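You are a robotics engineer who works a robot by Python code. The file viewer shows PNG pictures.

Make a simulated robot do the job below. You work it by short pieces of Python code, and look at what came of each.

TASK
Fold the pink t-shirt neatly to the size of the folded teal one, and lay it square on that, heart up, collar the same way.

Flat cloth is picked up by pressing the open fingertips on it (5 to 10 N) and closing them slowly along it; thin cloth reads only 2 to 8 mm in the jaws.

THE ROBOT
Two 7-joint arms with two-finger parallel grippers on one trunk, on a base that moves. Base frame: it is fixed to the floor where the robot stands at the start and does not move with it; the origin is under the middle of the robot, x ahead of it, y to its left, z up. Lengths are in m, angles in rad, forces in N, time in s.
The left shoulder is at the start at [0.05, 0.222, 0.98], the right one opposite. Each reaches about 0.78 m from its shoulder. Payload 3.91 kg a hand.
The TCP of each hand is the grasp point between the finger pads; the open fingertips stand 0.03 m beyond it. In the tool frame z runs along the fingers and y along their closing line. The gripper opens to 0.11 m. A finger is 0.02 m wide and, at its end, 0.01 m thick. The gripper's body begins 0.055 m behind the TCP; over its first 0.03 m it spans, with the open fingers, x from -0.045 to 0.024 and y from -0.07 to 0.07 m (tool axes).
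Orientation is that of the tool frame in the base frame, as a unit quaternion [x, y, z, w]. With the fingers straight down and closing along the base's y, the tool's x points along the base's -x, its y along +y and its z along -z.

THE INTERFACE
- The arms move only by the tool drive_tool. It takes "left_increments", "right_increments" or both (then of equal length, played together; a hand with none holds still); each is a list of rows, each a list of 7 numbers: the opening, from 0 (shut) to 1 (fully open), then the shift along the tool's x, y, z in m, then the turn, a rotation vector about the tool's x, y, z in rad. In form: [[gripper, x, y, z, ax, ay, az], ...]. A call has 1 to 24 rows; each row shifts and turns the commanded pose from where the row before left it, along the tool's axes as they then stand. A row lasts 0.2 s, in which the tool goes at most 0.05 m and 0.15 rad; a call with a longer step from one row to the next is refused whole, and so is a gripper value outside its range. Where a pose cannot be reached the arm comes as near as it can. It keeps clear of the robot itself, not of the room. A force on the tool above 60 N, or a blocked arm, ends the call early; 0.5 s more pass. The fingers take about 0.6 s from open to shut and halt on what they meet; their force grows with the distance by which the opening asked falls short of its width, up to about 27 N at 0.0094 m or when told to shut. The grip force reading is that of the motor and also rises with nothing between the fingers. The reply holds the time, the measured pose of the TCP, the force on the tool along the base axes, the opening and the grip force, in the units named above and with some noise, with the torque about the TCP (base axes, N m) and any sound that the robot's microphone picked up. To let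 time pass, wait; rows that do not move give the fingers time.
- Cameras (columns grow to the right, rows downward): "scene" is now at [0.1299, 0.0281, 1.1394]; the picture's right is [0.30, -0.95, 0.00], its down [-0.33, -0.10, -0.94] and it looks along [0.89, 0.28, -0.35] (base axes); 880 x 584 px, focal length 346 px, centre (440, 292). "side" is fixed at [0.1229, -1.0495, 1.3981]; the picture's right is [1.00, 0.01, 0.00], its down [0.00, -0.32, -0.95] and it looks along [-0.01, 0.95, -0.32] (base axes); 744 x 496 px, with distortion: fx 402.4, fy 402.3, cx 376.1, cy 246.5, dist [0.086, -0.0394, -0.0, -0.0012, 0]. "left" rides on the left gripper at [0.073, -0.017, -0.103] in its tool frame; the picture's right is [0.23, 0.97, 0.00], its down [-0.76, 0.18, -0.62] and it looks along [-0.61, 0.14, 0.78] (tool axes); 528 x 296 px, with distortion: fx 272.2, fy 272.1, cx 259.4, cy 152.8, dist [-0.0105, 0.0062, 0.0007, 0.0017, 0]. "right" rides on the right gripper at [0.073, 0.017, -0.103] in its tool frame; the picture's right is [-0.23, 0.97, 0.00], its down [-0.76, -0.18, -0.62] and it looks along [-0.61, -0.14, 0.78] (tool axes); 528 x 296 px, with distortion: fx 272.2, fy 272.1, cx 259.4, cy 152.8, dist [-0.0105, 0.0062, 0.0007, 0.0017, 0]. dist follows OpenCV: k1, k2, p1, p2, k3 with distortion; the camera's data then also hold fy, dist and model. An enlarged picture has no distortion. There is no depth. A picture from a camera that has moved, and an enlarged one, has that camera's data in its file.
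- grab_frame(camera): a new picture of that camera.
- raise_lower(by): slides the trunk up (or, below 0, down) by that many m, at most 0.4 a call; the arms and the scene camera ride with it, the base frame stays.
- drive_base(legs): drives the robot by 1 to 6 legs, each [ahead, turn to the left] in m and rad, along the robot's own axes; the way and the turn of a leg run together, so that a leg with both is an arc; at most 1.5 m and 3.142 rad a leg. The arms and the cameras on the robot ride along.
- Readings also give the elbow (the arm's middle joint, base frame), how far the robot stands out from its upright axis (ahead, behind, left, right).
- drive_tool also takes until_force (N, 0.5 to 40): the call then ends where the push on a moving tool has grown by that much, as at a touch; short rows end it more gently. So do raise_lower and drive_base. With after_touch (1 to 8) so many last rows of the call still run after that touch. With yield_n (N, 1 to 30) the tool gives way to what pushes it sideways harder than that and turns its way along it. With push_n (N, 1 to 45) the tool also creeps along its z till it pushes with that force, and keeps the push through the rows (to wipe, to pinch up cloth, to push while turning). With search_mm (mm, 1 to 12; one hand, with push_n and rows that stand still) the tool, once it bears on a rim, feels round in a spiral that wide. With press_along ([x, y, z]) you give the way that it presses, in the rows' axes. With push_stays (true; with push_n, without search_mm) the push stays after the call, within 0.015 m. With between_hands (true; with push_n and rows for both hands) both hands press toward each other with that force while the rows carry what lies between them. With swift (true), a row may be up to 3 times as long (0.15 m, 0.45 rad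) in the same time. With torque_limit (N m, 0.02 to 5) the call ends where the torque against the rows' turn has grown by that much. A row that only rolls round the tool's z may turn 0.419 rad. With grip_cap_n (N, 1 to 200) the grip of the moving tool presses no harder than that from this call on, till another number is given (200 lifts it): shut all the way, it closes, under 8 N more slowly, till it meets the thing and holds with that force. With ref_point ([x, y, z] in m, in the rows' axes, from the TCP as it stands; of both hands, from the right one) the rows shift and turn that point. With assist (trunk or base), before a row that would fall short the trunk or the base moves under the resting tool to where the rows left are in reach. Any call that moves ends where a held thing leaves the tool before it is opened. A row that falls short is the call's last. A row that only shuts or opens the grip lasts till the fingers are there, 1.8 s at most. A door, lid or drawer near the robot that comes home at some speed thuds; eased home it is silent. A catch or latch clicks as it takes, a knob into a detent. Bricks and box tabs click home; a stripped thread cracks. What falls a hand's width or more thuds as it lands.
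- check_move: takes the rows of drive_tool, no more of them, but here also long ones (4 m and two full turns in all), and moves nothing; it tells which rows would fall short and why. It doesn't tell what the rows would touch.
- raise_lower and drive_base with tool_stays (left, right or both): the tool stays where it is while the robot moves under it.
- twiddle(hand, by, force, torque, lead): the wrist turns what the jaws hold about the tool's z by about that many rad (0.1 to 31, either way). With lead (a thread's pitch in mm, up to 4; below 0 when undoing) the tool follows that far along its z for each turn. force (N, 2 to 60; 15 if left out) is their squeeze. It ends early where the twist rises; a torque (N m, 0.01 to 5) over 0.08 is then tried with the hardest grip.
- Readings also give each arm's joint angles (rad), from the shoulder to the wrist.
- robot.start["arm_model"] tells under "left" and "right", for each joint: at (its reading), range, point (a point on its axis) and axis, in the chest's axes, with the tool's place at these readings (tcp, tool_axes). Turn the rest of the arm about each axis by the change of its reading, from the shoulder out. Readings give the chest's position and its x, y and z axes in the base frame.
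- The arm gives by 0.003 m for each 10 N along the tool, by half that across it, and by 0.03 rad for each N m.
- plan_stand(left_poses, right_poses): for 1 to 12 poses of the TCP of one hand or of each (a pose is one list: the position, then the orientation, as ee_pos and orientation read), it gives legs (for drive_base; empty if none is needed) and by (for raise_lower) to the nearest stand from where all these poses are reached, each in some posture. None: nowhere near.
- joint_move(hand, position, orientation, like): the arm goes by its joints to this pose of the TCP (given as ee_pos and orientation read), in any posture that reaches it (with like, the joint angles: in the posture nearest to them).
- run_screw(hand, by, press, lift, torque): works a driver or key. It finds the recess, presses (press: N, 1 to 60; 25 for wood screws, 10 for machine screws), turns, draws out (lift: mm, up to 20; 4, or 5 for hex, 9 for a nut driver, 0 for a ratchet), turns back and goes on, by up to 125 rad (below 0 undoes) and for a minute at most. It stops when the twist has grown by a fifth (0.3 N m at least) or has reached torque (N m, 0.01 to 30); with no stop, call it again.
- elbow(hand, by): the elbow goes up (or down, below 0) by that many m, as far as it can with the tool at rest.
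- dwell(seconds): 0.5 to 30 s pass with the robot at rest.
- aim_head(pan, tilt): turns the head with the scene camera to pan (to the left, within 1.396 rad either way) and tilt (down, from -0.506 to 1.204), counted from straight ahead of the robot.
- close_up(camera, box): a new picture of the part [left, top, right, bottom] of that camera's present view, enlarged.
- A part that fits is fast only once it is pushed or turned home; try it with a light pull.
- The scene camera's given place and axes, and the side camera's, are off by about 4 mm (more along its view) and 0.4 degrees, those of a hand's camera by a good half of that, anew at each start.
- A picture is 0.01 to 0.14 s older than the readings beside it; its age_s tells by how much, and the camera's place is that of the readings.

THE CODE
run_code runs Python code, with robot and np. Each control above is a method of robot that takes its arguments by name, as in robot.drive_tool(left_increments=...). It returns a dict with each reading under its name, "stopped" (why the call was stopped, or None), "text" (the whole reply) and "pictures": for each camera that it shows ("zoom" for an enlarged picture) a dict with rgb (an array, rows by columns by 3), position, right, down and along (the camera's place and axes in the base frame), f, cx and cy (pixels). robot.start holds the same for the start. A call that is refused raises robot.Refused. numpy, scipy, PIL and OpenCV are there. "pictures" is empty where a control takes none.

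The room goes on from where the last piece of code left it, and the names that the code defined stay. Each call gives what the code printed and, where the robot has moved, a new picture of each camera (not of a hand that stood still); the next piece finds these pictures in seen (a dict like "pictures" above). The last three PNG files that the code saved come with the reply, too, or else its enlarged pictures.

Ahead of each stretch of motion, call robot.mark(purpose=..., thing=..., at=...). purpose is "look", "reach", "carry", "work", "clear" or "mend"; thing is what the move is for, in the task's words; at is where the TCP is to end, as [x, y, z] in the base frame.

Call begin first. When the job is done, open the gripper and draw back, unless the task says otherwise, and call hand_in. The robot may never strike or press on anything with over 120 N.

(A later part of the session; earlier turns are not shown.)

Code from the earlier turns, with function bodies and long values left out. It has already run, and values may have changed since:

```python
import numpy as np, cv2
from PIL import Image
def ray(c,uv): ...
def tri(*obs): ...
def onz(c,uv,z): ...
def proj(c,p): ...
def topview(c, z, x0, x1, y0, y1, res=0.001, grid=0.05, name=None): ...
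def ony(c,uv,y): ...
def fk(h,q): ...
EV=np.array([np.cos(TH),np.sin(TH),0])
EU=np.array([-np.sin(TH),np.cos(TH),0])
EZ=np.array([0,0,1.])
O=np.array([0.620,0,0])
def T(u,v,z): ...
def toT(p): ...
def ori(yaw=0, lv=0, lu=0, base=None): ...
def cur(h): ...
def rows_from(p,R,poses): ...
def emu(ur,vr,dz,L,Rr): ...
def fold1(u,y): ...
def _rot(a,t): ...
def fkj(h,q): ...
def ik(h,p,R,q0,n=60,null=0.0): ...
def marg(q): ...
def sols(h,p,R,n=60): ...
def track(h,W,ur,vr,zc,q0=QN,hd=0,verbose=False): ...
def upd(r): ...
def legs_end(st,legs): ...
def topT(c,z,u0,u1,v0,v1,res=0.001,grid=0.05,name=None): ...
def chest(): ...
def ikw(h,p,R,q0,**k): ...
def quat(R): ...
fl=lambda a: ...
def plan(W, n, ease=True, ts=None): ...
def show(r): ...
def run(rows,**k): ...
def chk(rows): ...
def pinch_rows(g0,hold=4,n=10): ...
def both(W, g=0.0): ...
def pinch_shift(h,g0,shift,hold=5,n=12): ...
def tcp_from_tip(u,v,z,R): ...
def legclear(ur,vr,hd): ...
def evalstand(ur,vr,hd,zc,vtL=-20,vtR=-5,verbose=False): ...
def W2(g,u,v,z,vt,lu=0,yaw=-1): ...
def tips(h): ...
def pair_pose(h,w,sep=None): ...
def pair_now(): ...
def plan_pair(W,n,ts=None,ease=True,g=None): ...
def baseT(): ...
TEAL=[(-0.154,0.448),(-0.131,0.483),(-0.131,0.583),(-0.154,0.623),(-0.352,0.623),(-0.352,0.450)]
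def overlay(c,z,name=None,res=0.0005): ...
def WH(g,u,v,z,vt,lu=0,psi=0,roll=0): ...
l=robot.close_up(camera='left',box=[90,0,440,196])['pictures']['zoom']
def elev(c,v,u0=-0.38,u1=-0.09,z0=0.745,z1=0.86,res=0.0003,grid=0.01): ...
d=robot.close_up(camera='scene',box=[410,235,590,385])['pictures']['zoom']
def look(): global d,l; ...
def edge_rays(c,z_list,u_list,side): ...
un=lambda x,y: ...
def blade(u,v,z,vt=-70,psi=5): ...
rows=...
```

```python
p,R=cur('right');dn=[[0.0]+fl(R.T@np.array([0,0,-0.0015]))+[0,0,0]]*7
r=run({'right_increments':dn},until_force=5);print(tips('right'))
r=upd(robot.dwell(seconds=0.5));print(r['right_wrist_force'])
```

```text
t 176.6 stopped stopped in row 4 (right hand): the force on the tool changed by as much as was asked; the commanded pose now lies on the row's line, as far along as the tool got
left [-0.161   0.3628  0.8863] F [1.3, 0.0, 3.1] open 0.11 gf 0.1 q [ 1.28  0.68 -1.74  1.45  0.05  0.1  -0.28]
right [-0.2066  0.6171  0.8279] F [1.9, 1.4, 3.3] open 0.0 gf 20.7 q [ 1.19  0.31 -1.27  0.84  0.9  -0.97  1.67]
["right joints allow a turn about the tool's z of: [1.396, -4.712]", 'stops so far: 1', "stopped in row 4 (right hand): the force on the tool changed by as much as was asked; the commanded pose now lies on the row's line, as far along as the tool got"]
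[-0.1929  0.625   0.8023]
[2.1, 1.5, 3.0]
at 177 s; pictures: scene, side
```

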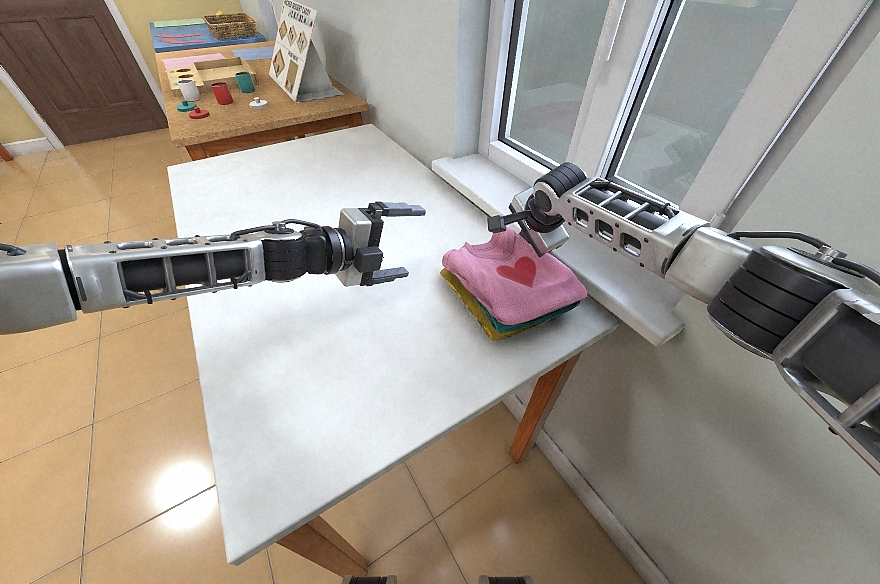

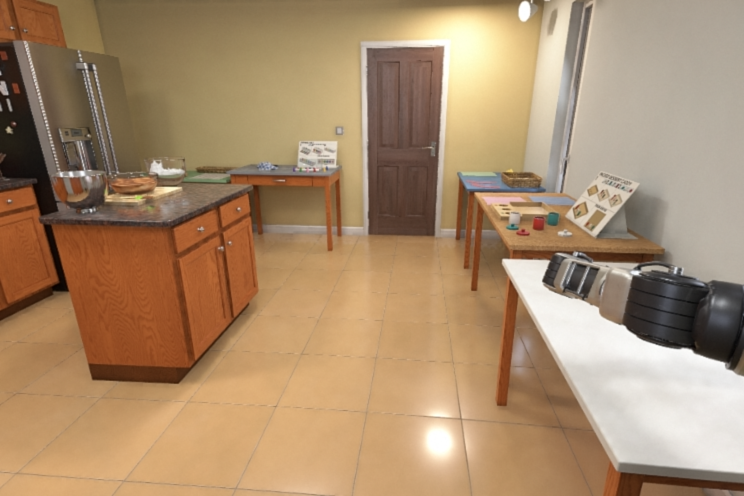

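```python
rows=plan({'right':[WH(0,-0.193,0.625,0.8008,-15,-28),WH(0,-0.178,0.607,0.8008,-15,-28,7)]},13,ts=[0.15,1])
if chk(rows): r=run(rows);print(tips('right'))
look()
Image.fromarray(np.hstack([overlay(d,0.76),overlay(d,0.782),overlay(d,0.815)])).save('b.png')
```

```text
every row is in reach
t 180.1 stopped None
left [-0.161   0.3628  0.8866] F [1.5, -0.3, 2.6] open 0.11 gf 0.0 q [ 1.28  0.68 -1.74  1.45  0.05  0.1  -0.28]
right [-0.193   0.6013  0.8278] F [0.9, -0.5, 7.1] open 0.0 gf 21.3 q [ 1.2   0.26 -1.25  0.77  0.96 -0.95  1.52]
["right joints allow a turn about the tool's z of: [1.571, -4.538]", 'stops so far: 1']
[-0.1787  0.6075  0.8021]
at 181 s; pictures: scene, right, side, a.png, c.png, b.png
```

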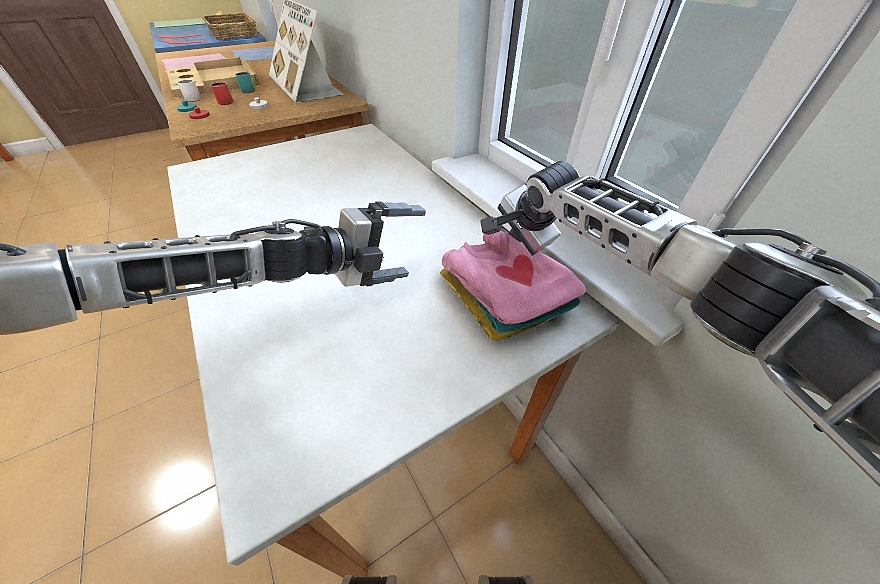

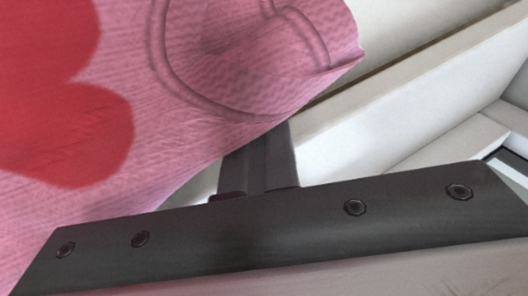

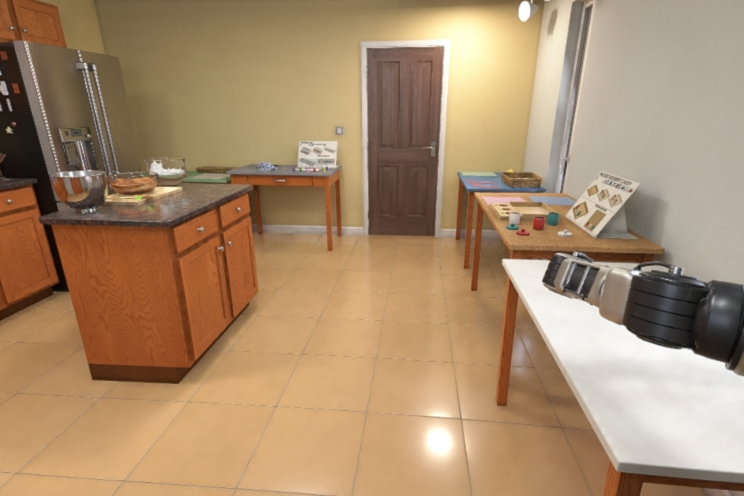

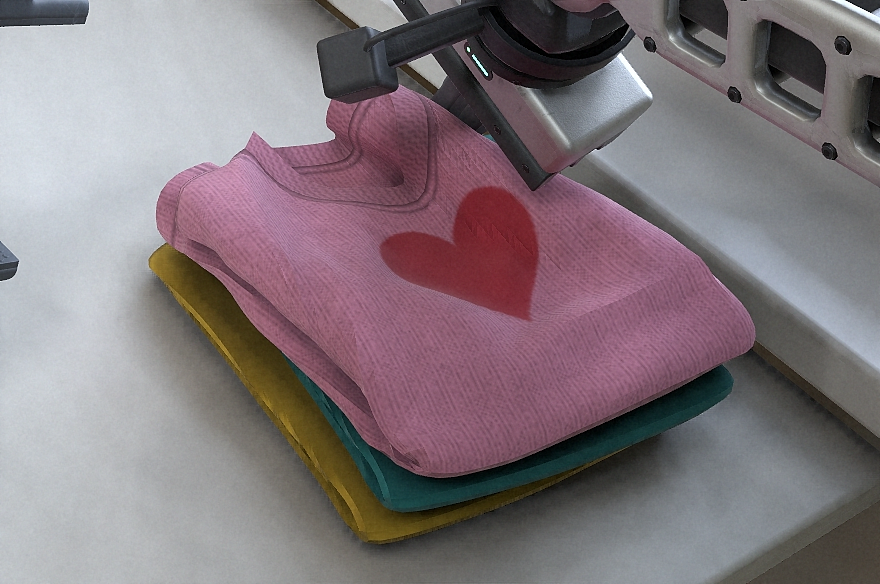

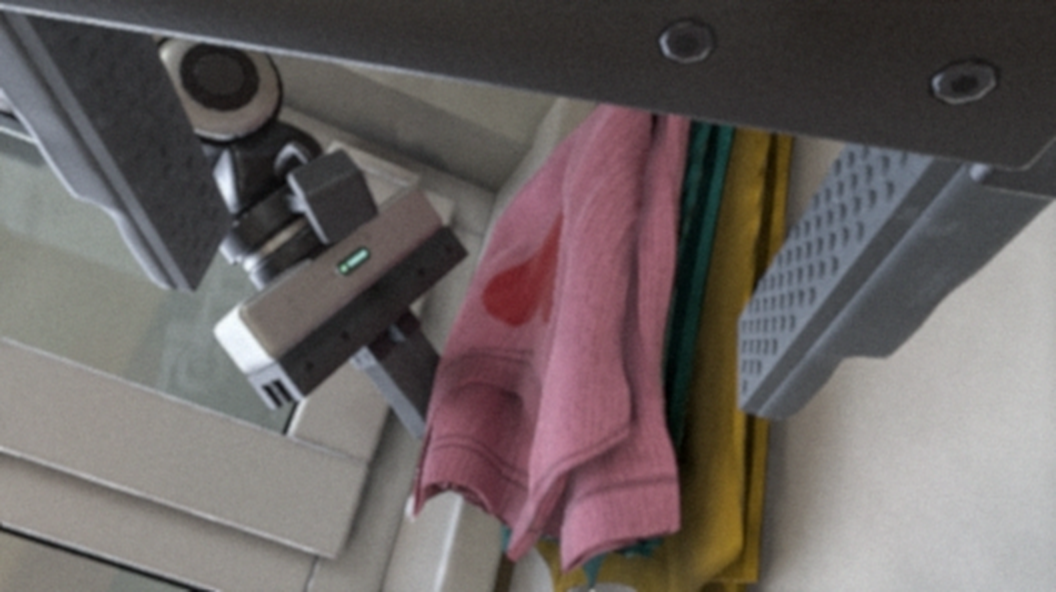

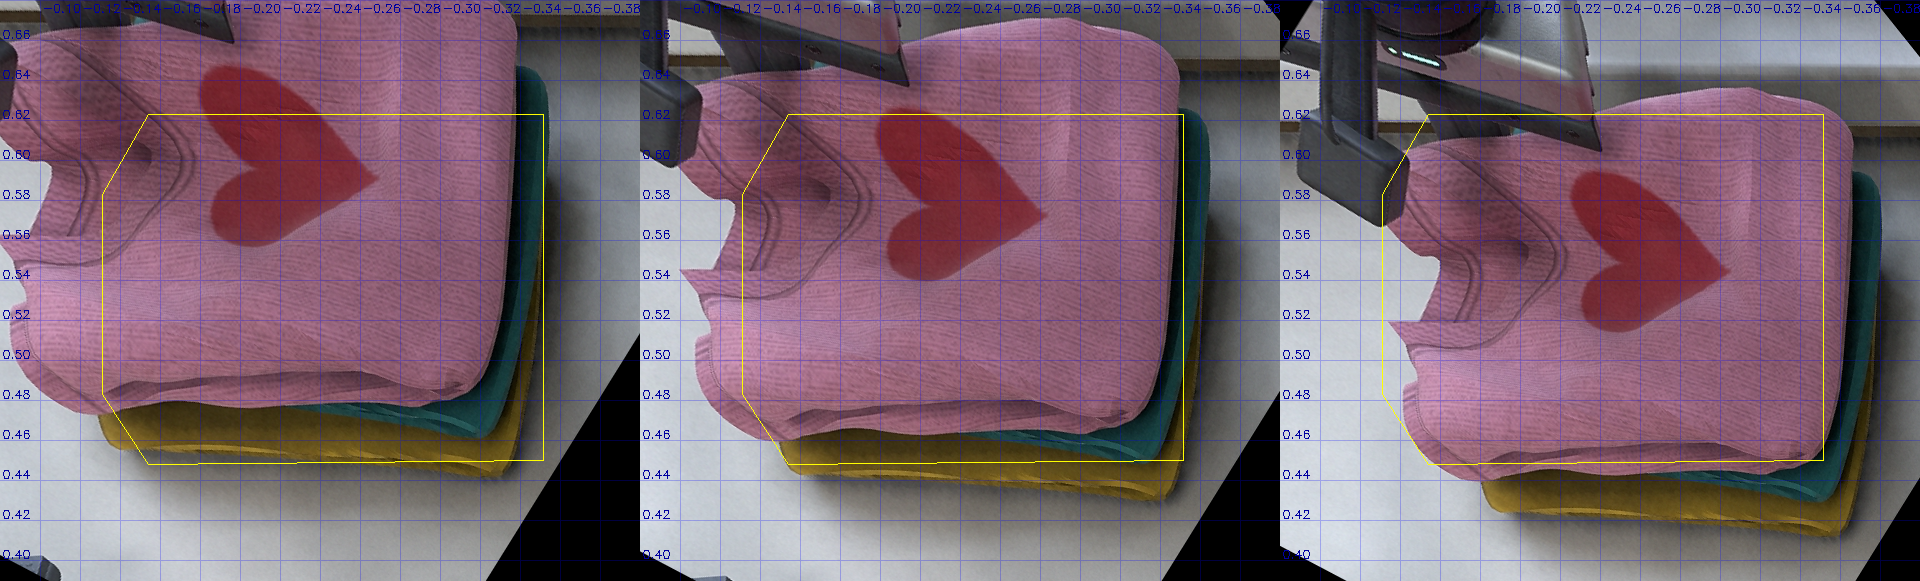

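```python
robot.mark(purpose='mend',thing='far corner of the pink t-shirt',at=fl(T(-0.28,0.66,0.91)))
rows=plan({'right':[WH(0,-0.195,0.626,0.802,-15,-28,1),WH(0,-0.199,0.648,0.8035,-15,-28),WH(0,-0.20,0.674,0.815,-15,-28),WH(0.1,-0.215,0.674,0.85,-14,-28),WH(0.3,-0.28,0.655,0.89,-12,-28)]},22,ts=[0.25,0.42,0.6,0.78,1])
if chk(rows): r=run(rows);print(tips('right'))
look()
Image.fromarray(np.hstack([overlay(d,0.76),overlay(d,0.782),overlay(d,0.815)])).save('b.png')
```

```text
every row is in reach
t 185.9 stopped None
left [-0.1607  0.363   0.8862] F [1.7, 0.0, 2.3] open 0.11 gf 0.0 q [ 1.28  0.68 -1.74  1.45  0.05  0.1  -0.28]
right [-0.294   0.6488  0.9133] F [1.3, 2.0, -0.1] open 0.0332 gf 0.1 q [ 1.21  0.7  -1.16  1.35  1.04 -1.19  1.67]
["right joints allow a turn about the tool's z of: [1.396, -4.712]", 'stops so far: 1']
[-0.2801  0.6549  0.8874]
at 186 s; pictures: scene, right, side, a.png, c.png, b.png
```

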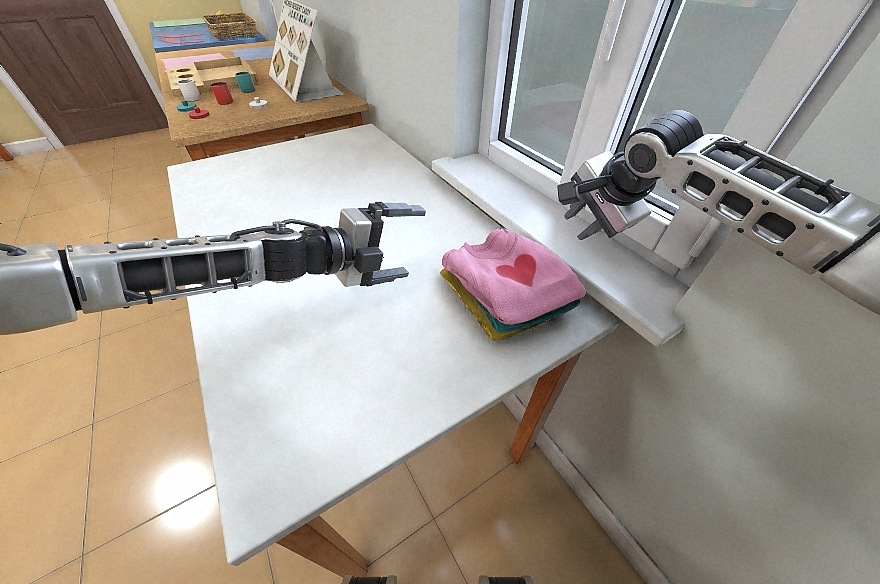

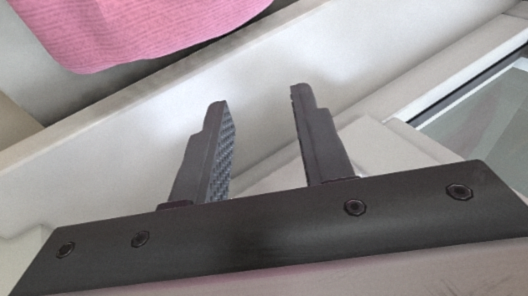

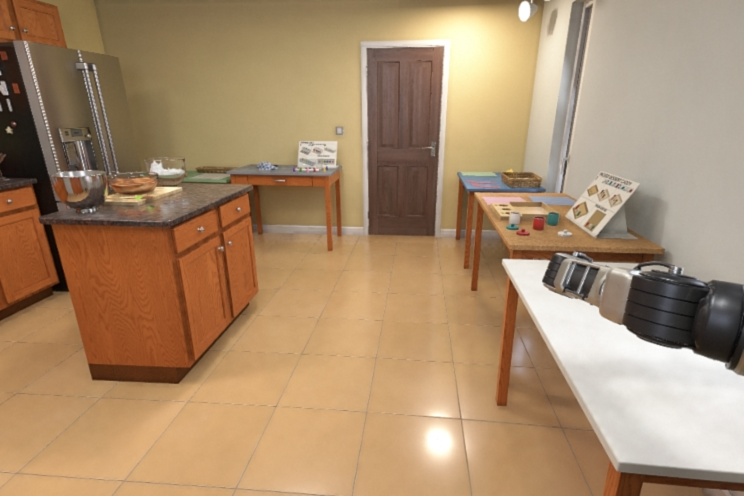

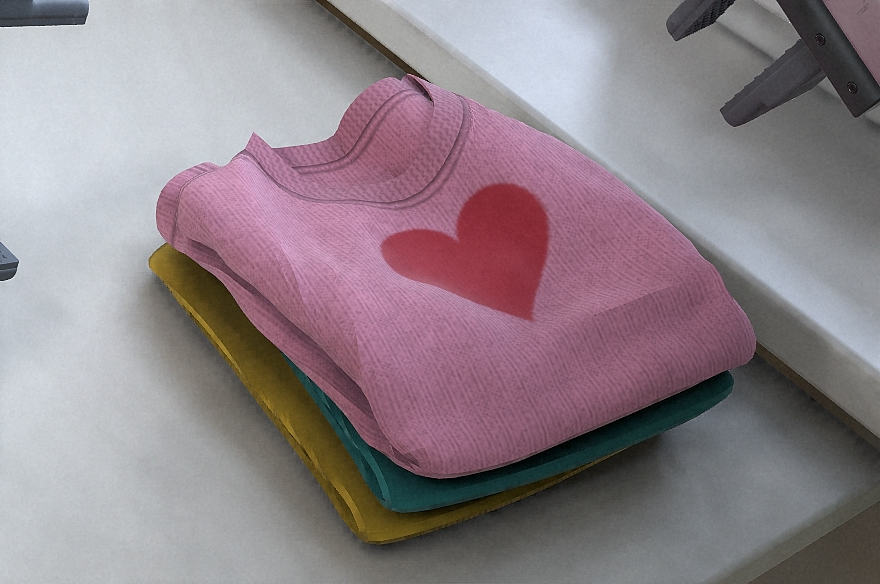

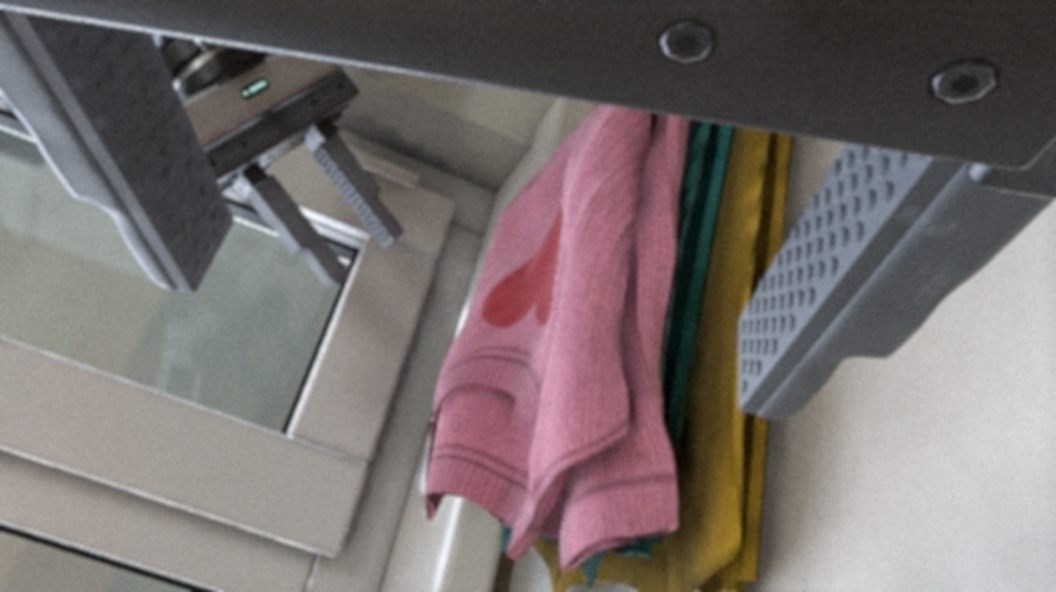

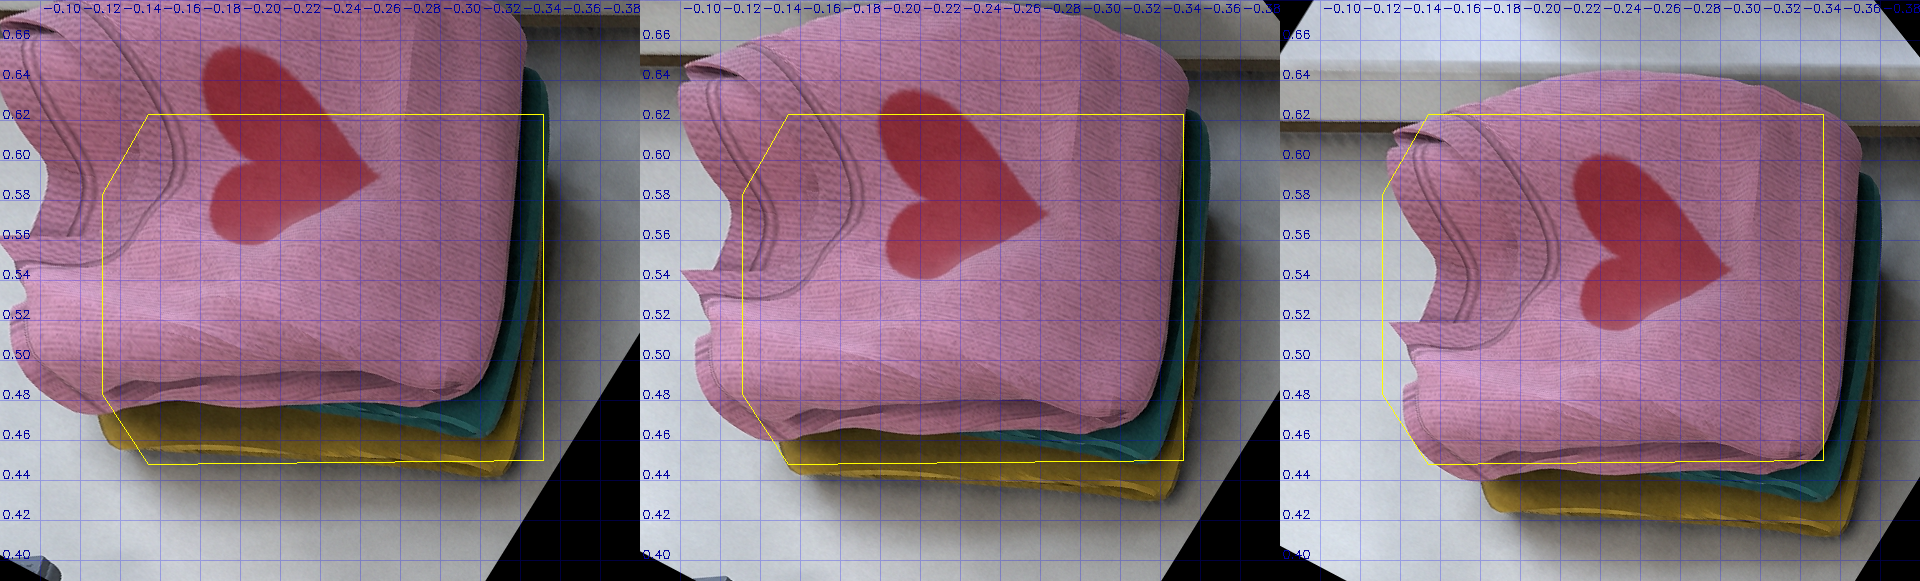

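```python
H,Wd=l['rgb'].shape[:2];un=lambda x,y:(Wd-1-x/2,H-1-y/2)
for k,(s1,s2) in {'collar F tip':((409,74),(431,520)),'collar N tip':((253,132),(513,560)),'back band top':((385,79),(428,492)),'heart lobe F':((490,184),(488,318)),'front band F':((432,100),(434,405)),'hem top':((208,163),(565,569))}.items():
    p,e=tri((d,s1),(l,un(*s2)));print(k,toT(p),np.round(e,4))
Rr=seen['right']
print('far, scene');print(edge_rays(d,[0.81,0.82,0.83,0.84],[-0.16,-0.18,-0.2,-0.24,-0.28,-0.32,-0.34],'far'))
print('far, right');print(edge_rays(Rr,[0.81,0.82,0.83,0.84],[-0.16,-0.18,-0.2,-0.24,-0.28,-0.32,-0.34],'far'))
d0=robot.close_up(camera='scene',box=[460,215,545,275])['pictures']['zoom'];Image.fromarray(d0['rgb']).save('a.png')
l0=robot.close_up(camera='left',box=[150,0,310,90])['pictures']['zoom'];Image.fromarray(l0['rgb']).rotate(90,expand=True).resize((592,1056),Image.LANCZOS).save('c.png')
Image.fromarray(elev(l,0.60)).save('b.png')
```

```text
collar F tip [-0.1456  0.6066  0.8211] [0.0015 0.0015]
collar N tip [-0.1302  0.5221  0.809 ] [0.0014 0.0014]
back band top [-0.1528  0.584   0.8311] [0.0014 0.0014]
heart lobe F [-0.2374  0.5784  0.8266] [0.0012 0.0012]
front band F [-0.1884  0.5824  0.8404] [0.0021 0.0021]
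hem top [-0.1295  0.496   0.8003] [0.0011 0.0011]
far, scene
[[0.6295 0.636  0.6425 0.65   0.6485 0.6425 0.6335]
 [0.6155 0.623  0.63   0.6385 0.638  0.632  0.625 ]
 [0.602  0.609  0.616  0.627  0.6275 0.623  0.6175]
 [0.58   0.595  0.603  0.615  0.6175 0.614  0.6095]]
far, right
[[   nan    nan    nan 0.6425 0.642  0.6355 0.63  ]
 [   nan    nan    nan 0.6375 0.6375 0.631  0.626 ]
 [   nan    nan    nan 0.632  0.6335 0.627  0.622 ]
 [   nan    nan    nan 0.6265 0.629  0.6225 0.618 ]]
at 186 s; pictures: a.png, c.png, b.png
```

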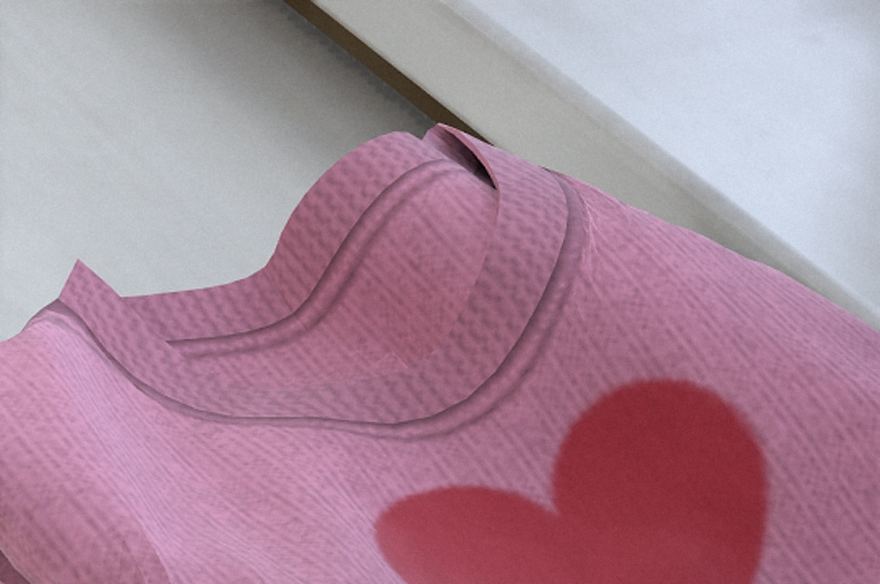

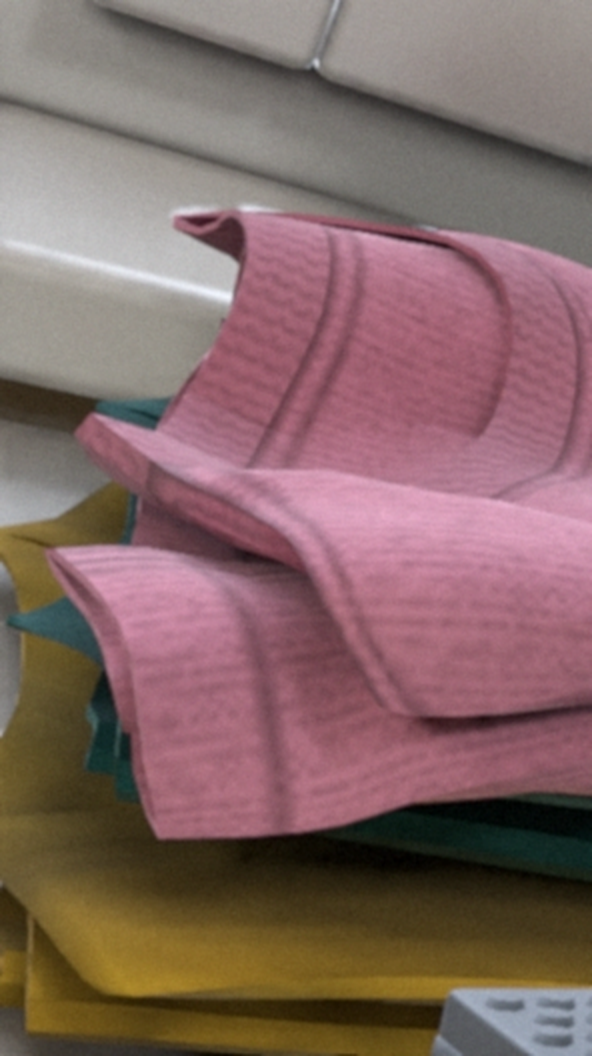

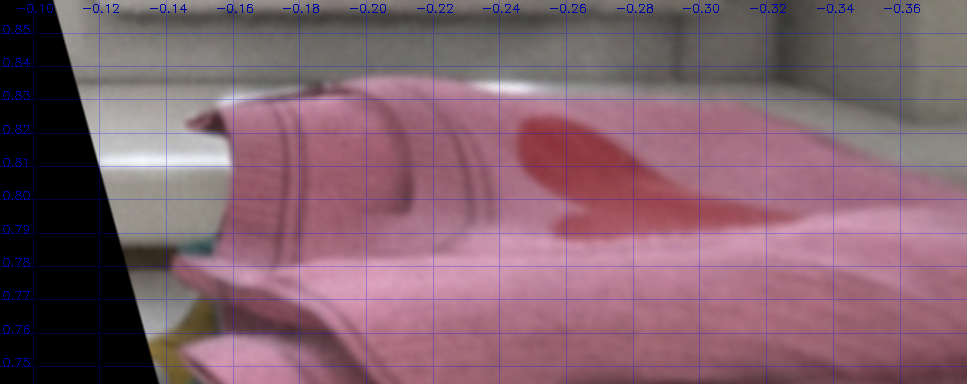

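```python
robot.mark(purpose='mend',thing='far corner of the pink t-shirt',at=fl(T(-0.224,0.635,0.85)))
rows=plan({'right':[WH(0.05,-0.235,0.585,0.875,-13,-26),WH(0,-0.212,0.566,0.846,-13,-25),WH(0,-0.211,0.598,0.823,-13,-25),WH(0,-0.212,0.632,0.820,-13,-25)]},24,ts=[0.28,0.45,0.73,1])
if chk(rows): r=run(rows);print(tips('right'))
look()
Image.fromarray(np.hstack([overlay(d,0.782),overlay(d,0.815)])).save('b.png')
```

```text
every row is in reach
t 191.0 stopped None
left [-0.1608  0.363   0.8863] F [1.6, 0.2, 2.2] open 0.11 gf 0.1 q [ 1.29  0.68 -1.74  1.45  0.05  0.1  -0.28]
right [-0.2238  0.6257  0.8468] F [-1.1, 2.0, 0.2] open 0.0 gf 20.3 q [ 1.22  0.37 -1.25  0.9   0.97 -1.07  1.62]
["right joints allow a turn about the tool's z of: [2.094, -4.712]", 'stops so far: 1']
[-0.2115  0.6325  0.8203]
at 192 s; pictures: scene, right, side, a.png, c.png, b.png
```

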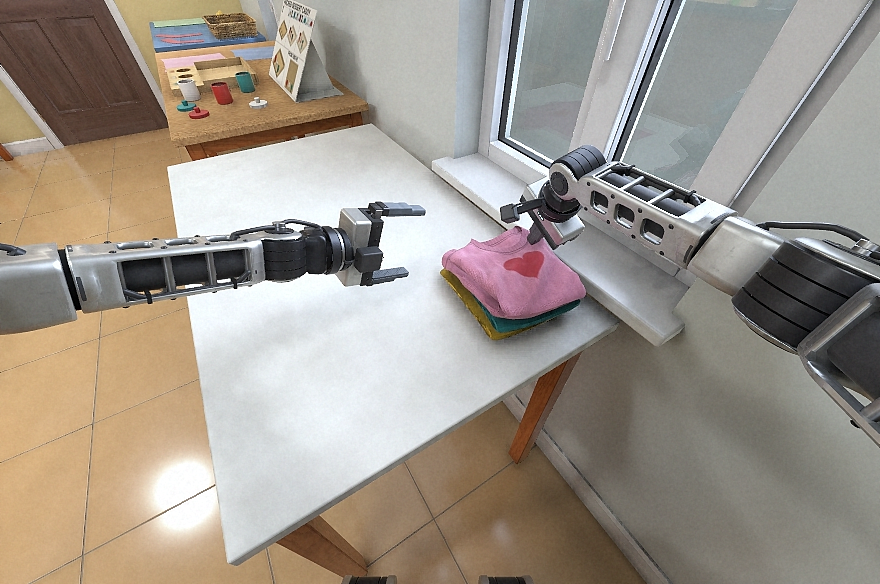

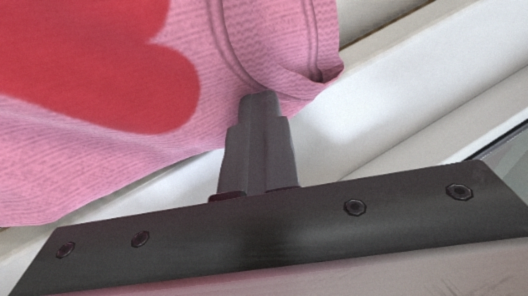

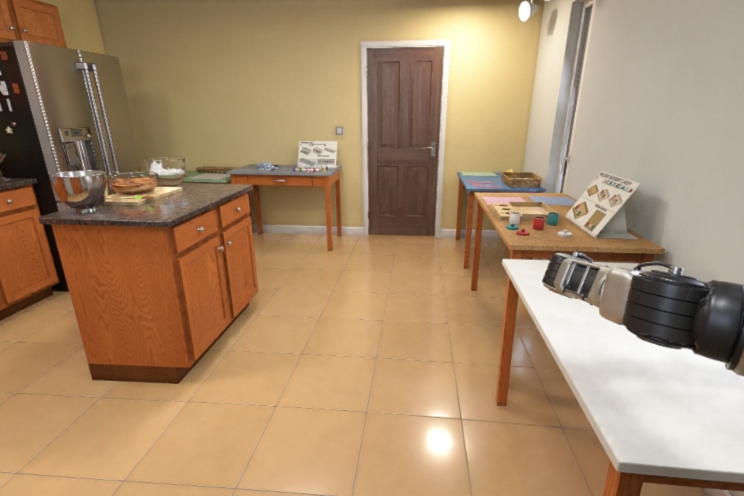

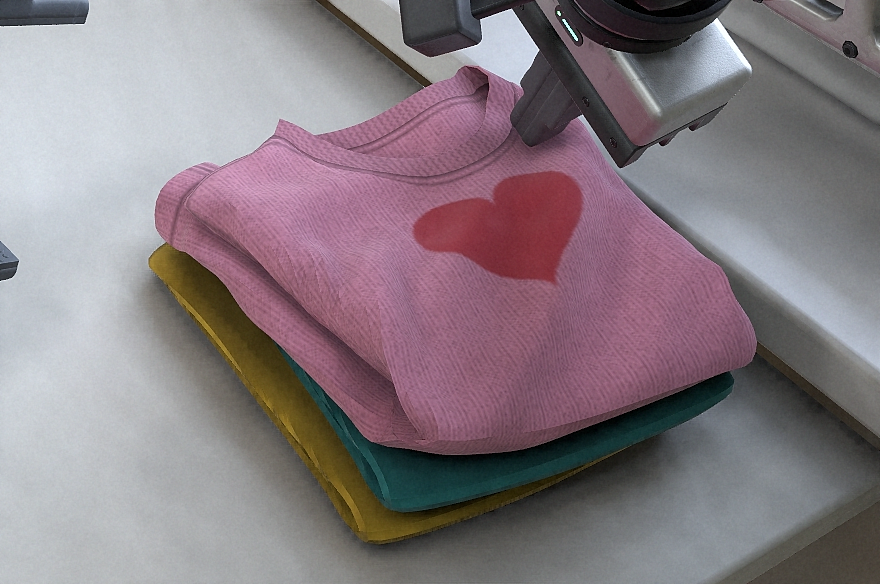

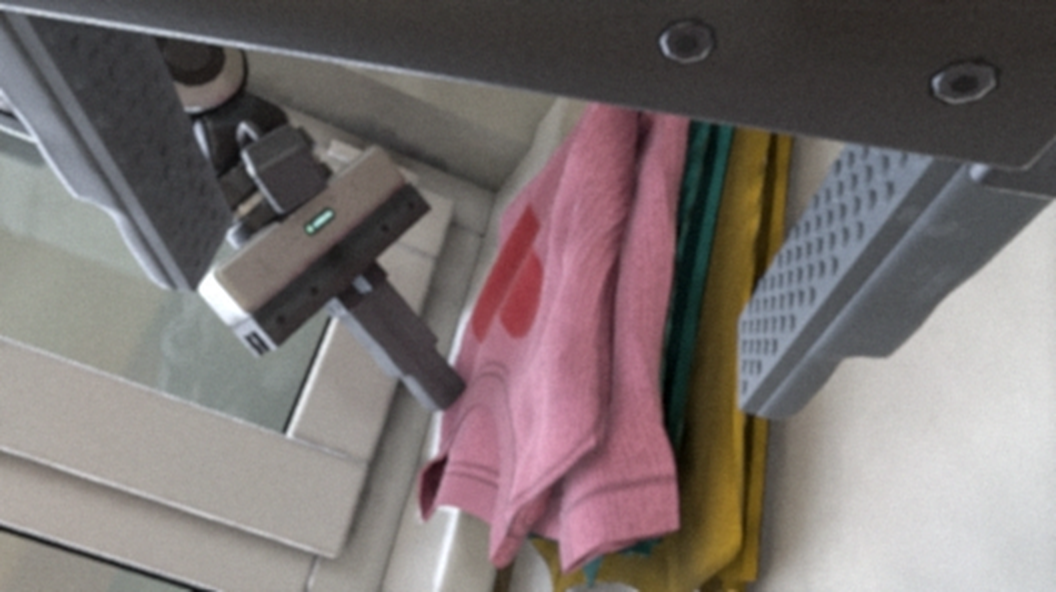

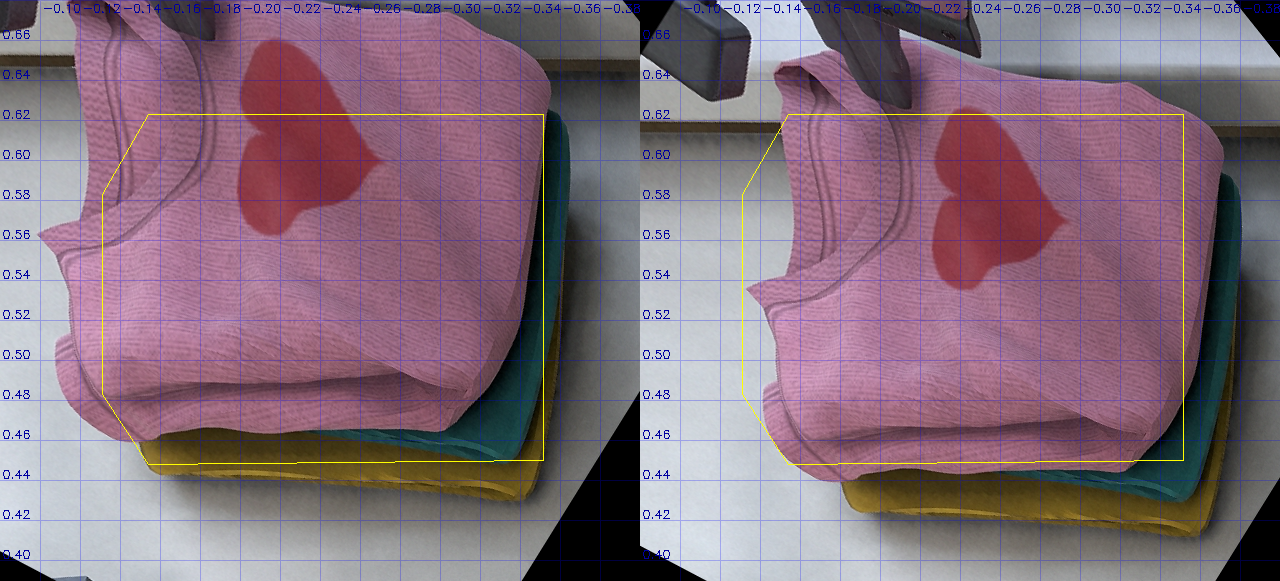

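```python
rows=plan({'right':[WH(0,-0.218,0.615,0.8195,-13,-25)]},7)
r=run(rows);print(tips('right'))
rows=plan({'right':[WH(0,-0.222,0.613,0.845,-13,-25),WH(0,-0.27,0.60,0.885,-12,-25)]},9)
r=run(rows)
look()
Image.fromarray(np.hstack([overlay(d,0.782),overlay(d,0.815)])).save('b.png')
```

```text
t 193.2 stopped None
left [-0.1608  0.363   0.8862] F [1.7, 0.1, 2.2] open 0.11 gf 0.1 q [ 1.29  0.68 -1.74  1.45  0.05  0.1  -0.28]
right [-0.2304  0.6078  0.846 ] F [0.7, 1.7, 1.4] open 0.0 gf 20.7 q [ 1.2   0.4  -1.26  1.02  0.94 -1.11  1.7 ]
["right joints allow a turn about the tool's z of: [1.396, -4.712]", 'stops so far: 1']
[-0.2181  0.6146  0.8195]
t 195.6 stopped None
left [-0.1608  0.363   0.8861] F [1.8, 0.3, 2.2] open 0.11 gf 0.1 q [ 1.28  0.68 -1.74  1.45  0.05  0.1  -0.28]
right [-0.2832  0.5942  0.9111] F [-1.0, 1.4, 0.3] open 0.0 gf 20.2 q [ 1.23  0.63 -1.22  1.43  0.99 -1.29  1.82]
["right joints allow a turn about the tool's z of: [2.094, -4.887]", 'stops so far: 1']
at 196 s; pictures: scene, right, side, a.png, c.png, b.png
```

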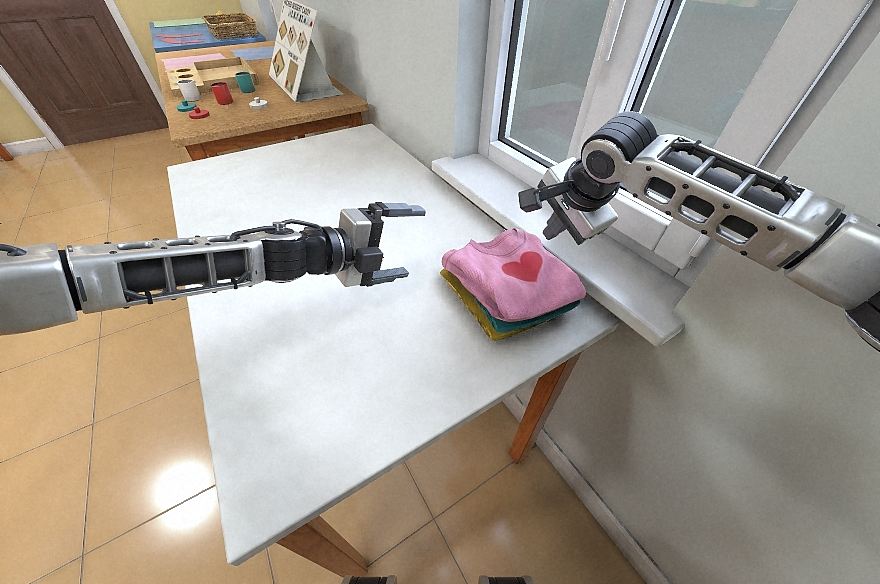

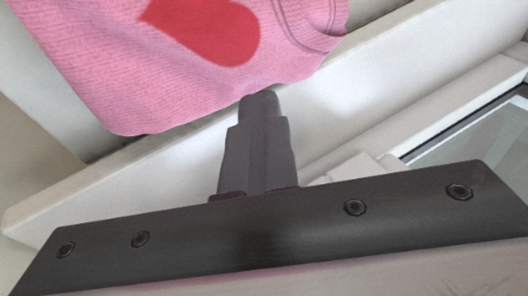

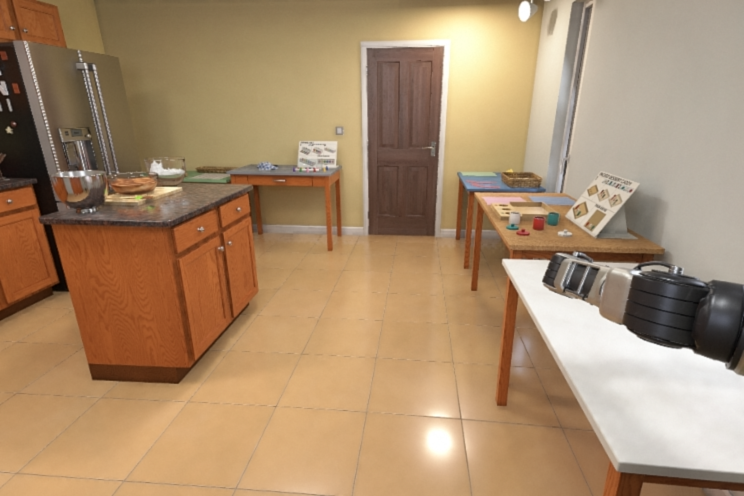

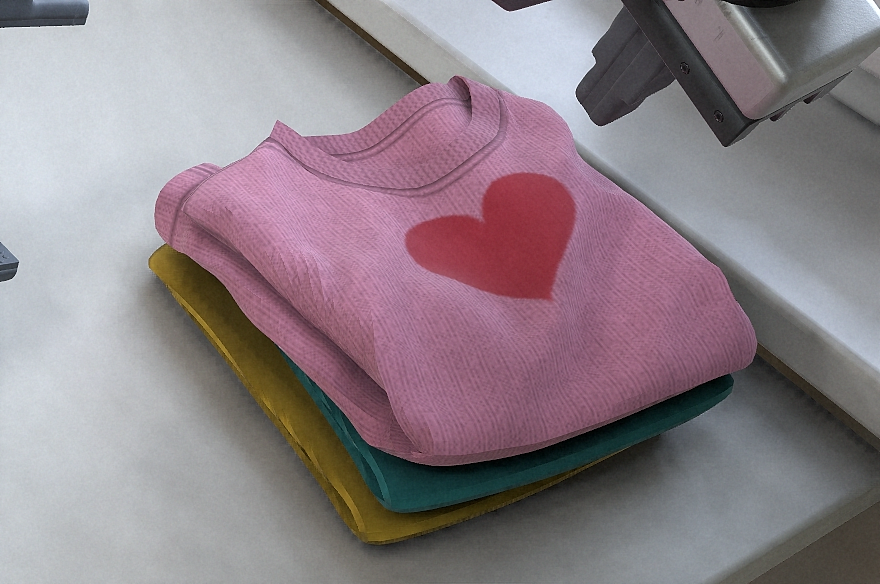

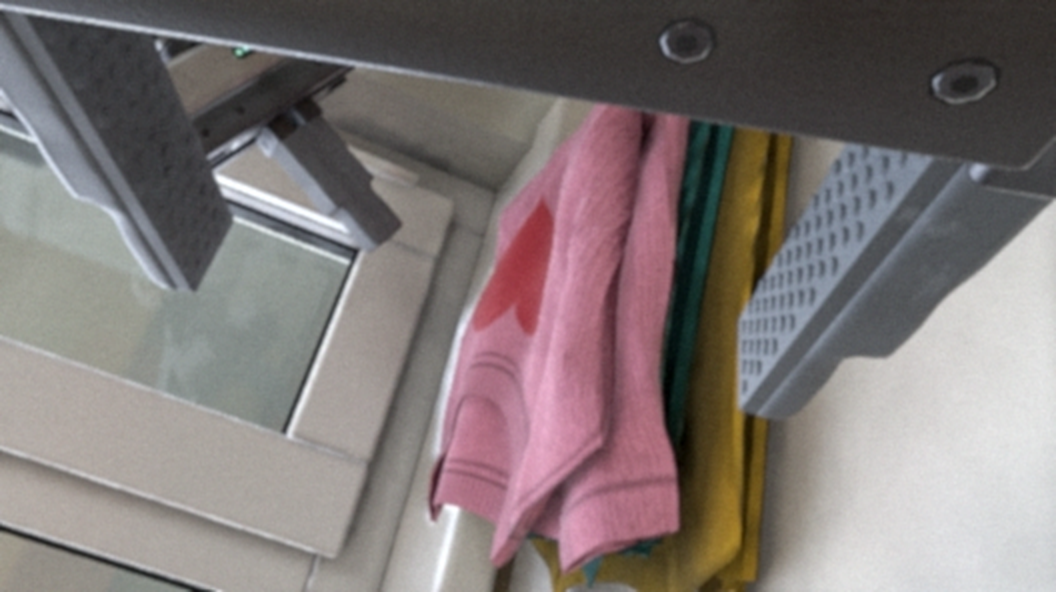

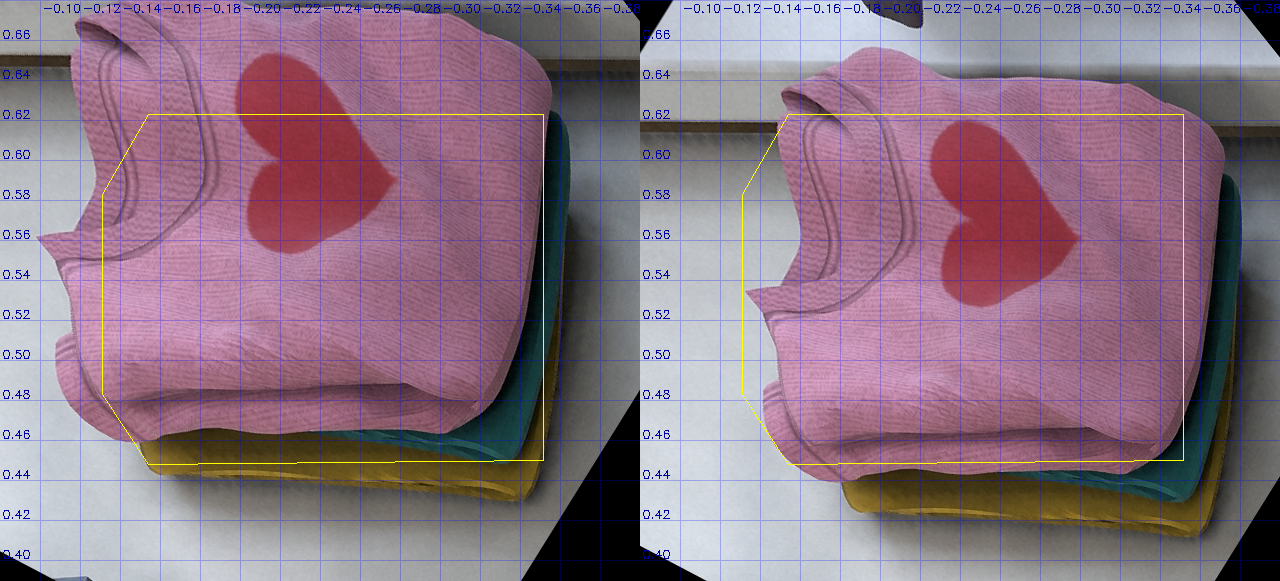

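```python
A0=np.array([[-0.344,0.454],[-0.3426,0.6245]])
A1=np.array([toT(onz(d,(392,505),0.783))[:2],toT(onz(d,(733,384),0.783))[:2]]);print(A1,np.linalg.norm(A1[1]-A1[0]))
a0=np.arctan2(*(A0[1]-A0[0]));a1=np.arctan2(*(A1[1]-A1[0]));da=a1-a0;print('teal yaw deg',np.degrees(da))
Rm=np.array([[np.cos(da),np.sin(da)],[-np.sin(da),np.cos(da)]])
toW=lambda p:(np.array(p)-A0.mean(0))@Rm.T+A1.mean(0)
toTeal=lambda p:(np.array(p)-A1.mean(0))@Rm+A0.mean(0)
print('teal centre',toW([-0.243,0.537]),'corners',toW(TEAL))
def tealview(c,z,res=0.0005):
    us=np.arange(-0.08,-0.40,-res);vs=np.arange(0.68,0.39,-res);V,U=np.meshgrid(vs,us,indexing='ij')
    Wp=toW(np.stack([U,V],-1));Pw=O+Wp[...,:1]*EU+Wp[...,1:]*EV+z*EZ;q=Pw-c['position'];dd=q@c['along']
    im=cv2.remap(np.ascontiguousarray(c['rgb']),(c['cx']+c['f']*(q@c['right'])/dd).astype(np.float32),(c['cy']+c['f']*(q@c['down'])/dd).astype(np.float32),cv2.INTER_LINEAR)
    cv2.polylines(im,[np.array([[(-0.08-u)/res,(0.68-v)/res] for u,v in TEAL],np.int32)],True,(255,255,0),1);return im
Image.fromarray(np.hstack([tealview(d,0.795),tealview(d,0.818)])).save('b.png')
H,Wd=l['rgb'].shape[:2]
for k,(s1,s2) in {'collar F tip':((457,76),(433,520)),'collar N tip':((277,120),(500,566)),'heart tip':((553,299),(548,198)),'heart notch':((482,219),(515,303)),'back band top':((430,84),(441,498)),'hem top':((208,163),(565,569)),'hem outer':((157,215),(678,528))}.items():
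    p,e=tri((d,s1),(l,un(*s2)));print(k,toT(p),'teal frame',toTeal(toT(p)[:2]),np.round(e,4))
Image.fromarray(np.vstack([elev(l,0.48),elev(l,0.61)])).save('c.png')
```

```text
[[-0.3341  0.4511]
 [-0.3607  0.6205]] 0.1714679060838879
teal yaw deg -9.413286151134711
teal centre [-0.2481  0.55  ] corners [[-0.1457  0.4767]
 [-0.1288  0.515 ]
 [-0.1451  0.6137]
 [-0.1743  0.6494]
 [-0.3697  0.617 ]
 [-0.3414  0.4463]]
collar F tip [-0.1504  0.6358  0.8125] teal frame [-0.1326  0.6057] [0.001 0.001]
collar N tip [-0.1286  0.5379  0.8082] teal frame [-0.1271  0.5055] [0.0021 0.0021]
heart tip [-0.3034  0.5577  0.8177] teal frame [-0.2963  0.5537] [0.0017 0.0017]
heart notch [-0.246   0.5683  0.8173] teal frame [-0.2379  0.5547] [0.0006 0.0006]
back band top [-0.1564  0.6117  0.8186] teal frame [-0.1425  0.5829] [0.0024 0.0024]
hem top [-0.1295  0.496   0.8003] teal frame [-0.1349  0.4643] [0.0012 0.0012]
hem outer [-0.1424  0.4569  0.7889] teal frame [-0.1539  0.4279] [0.005 0.005]
at 196 s; pictures: b.png, c.png
```

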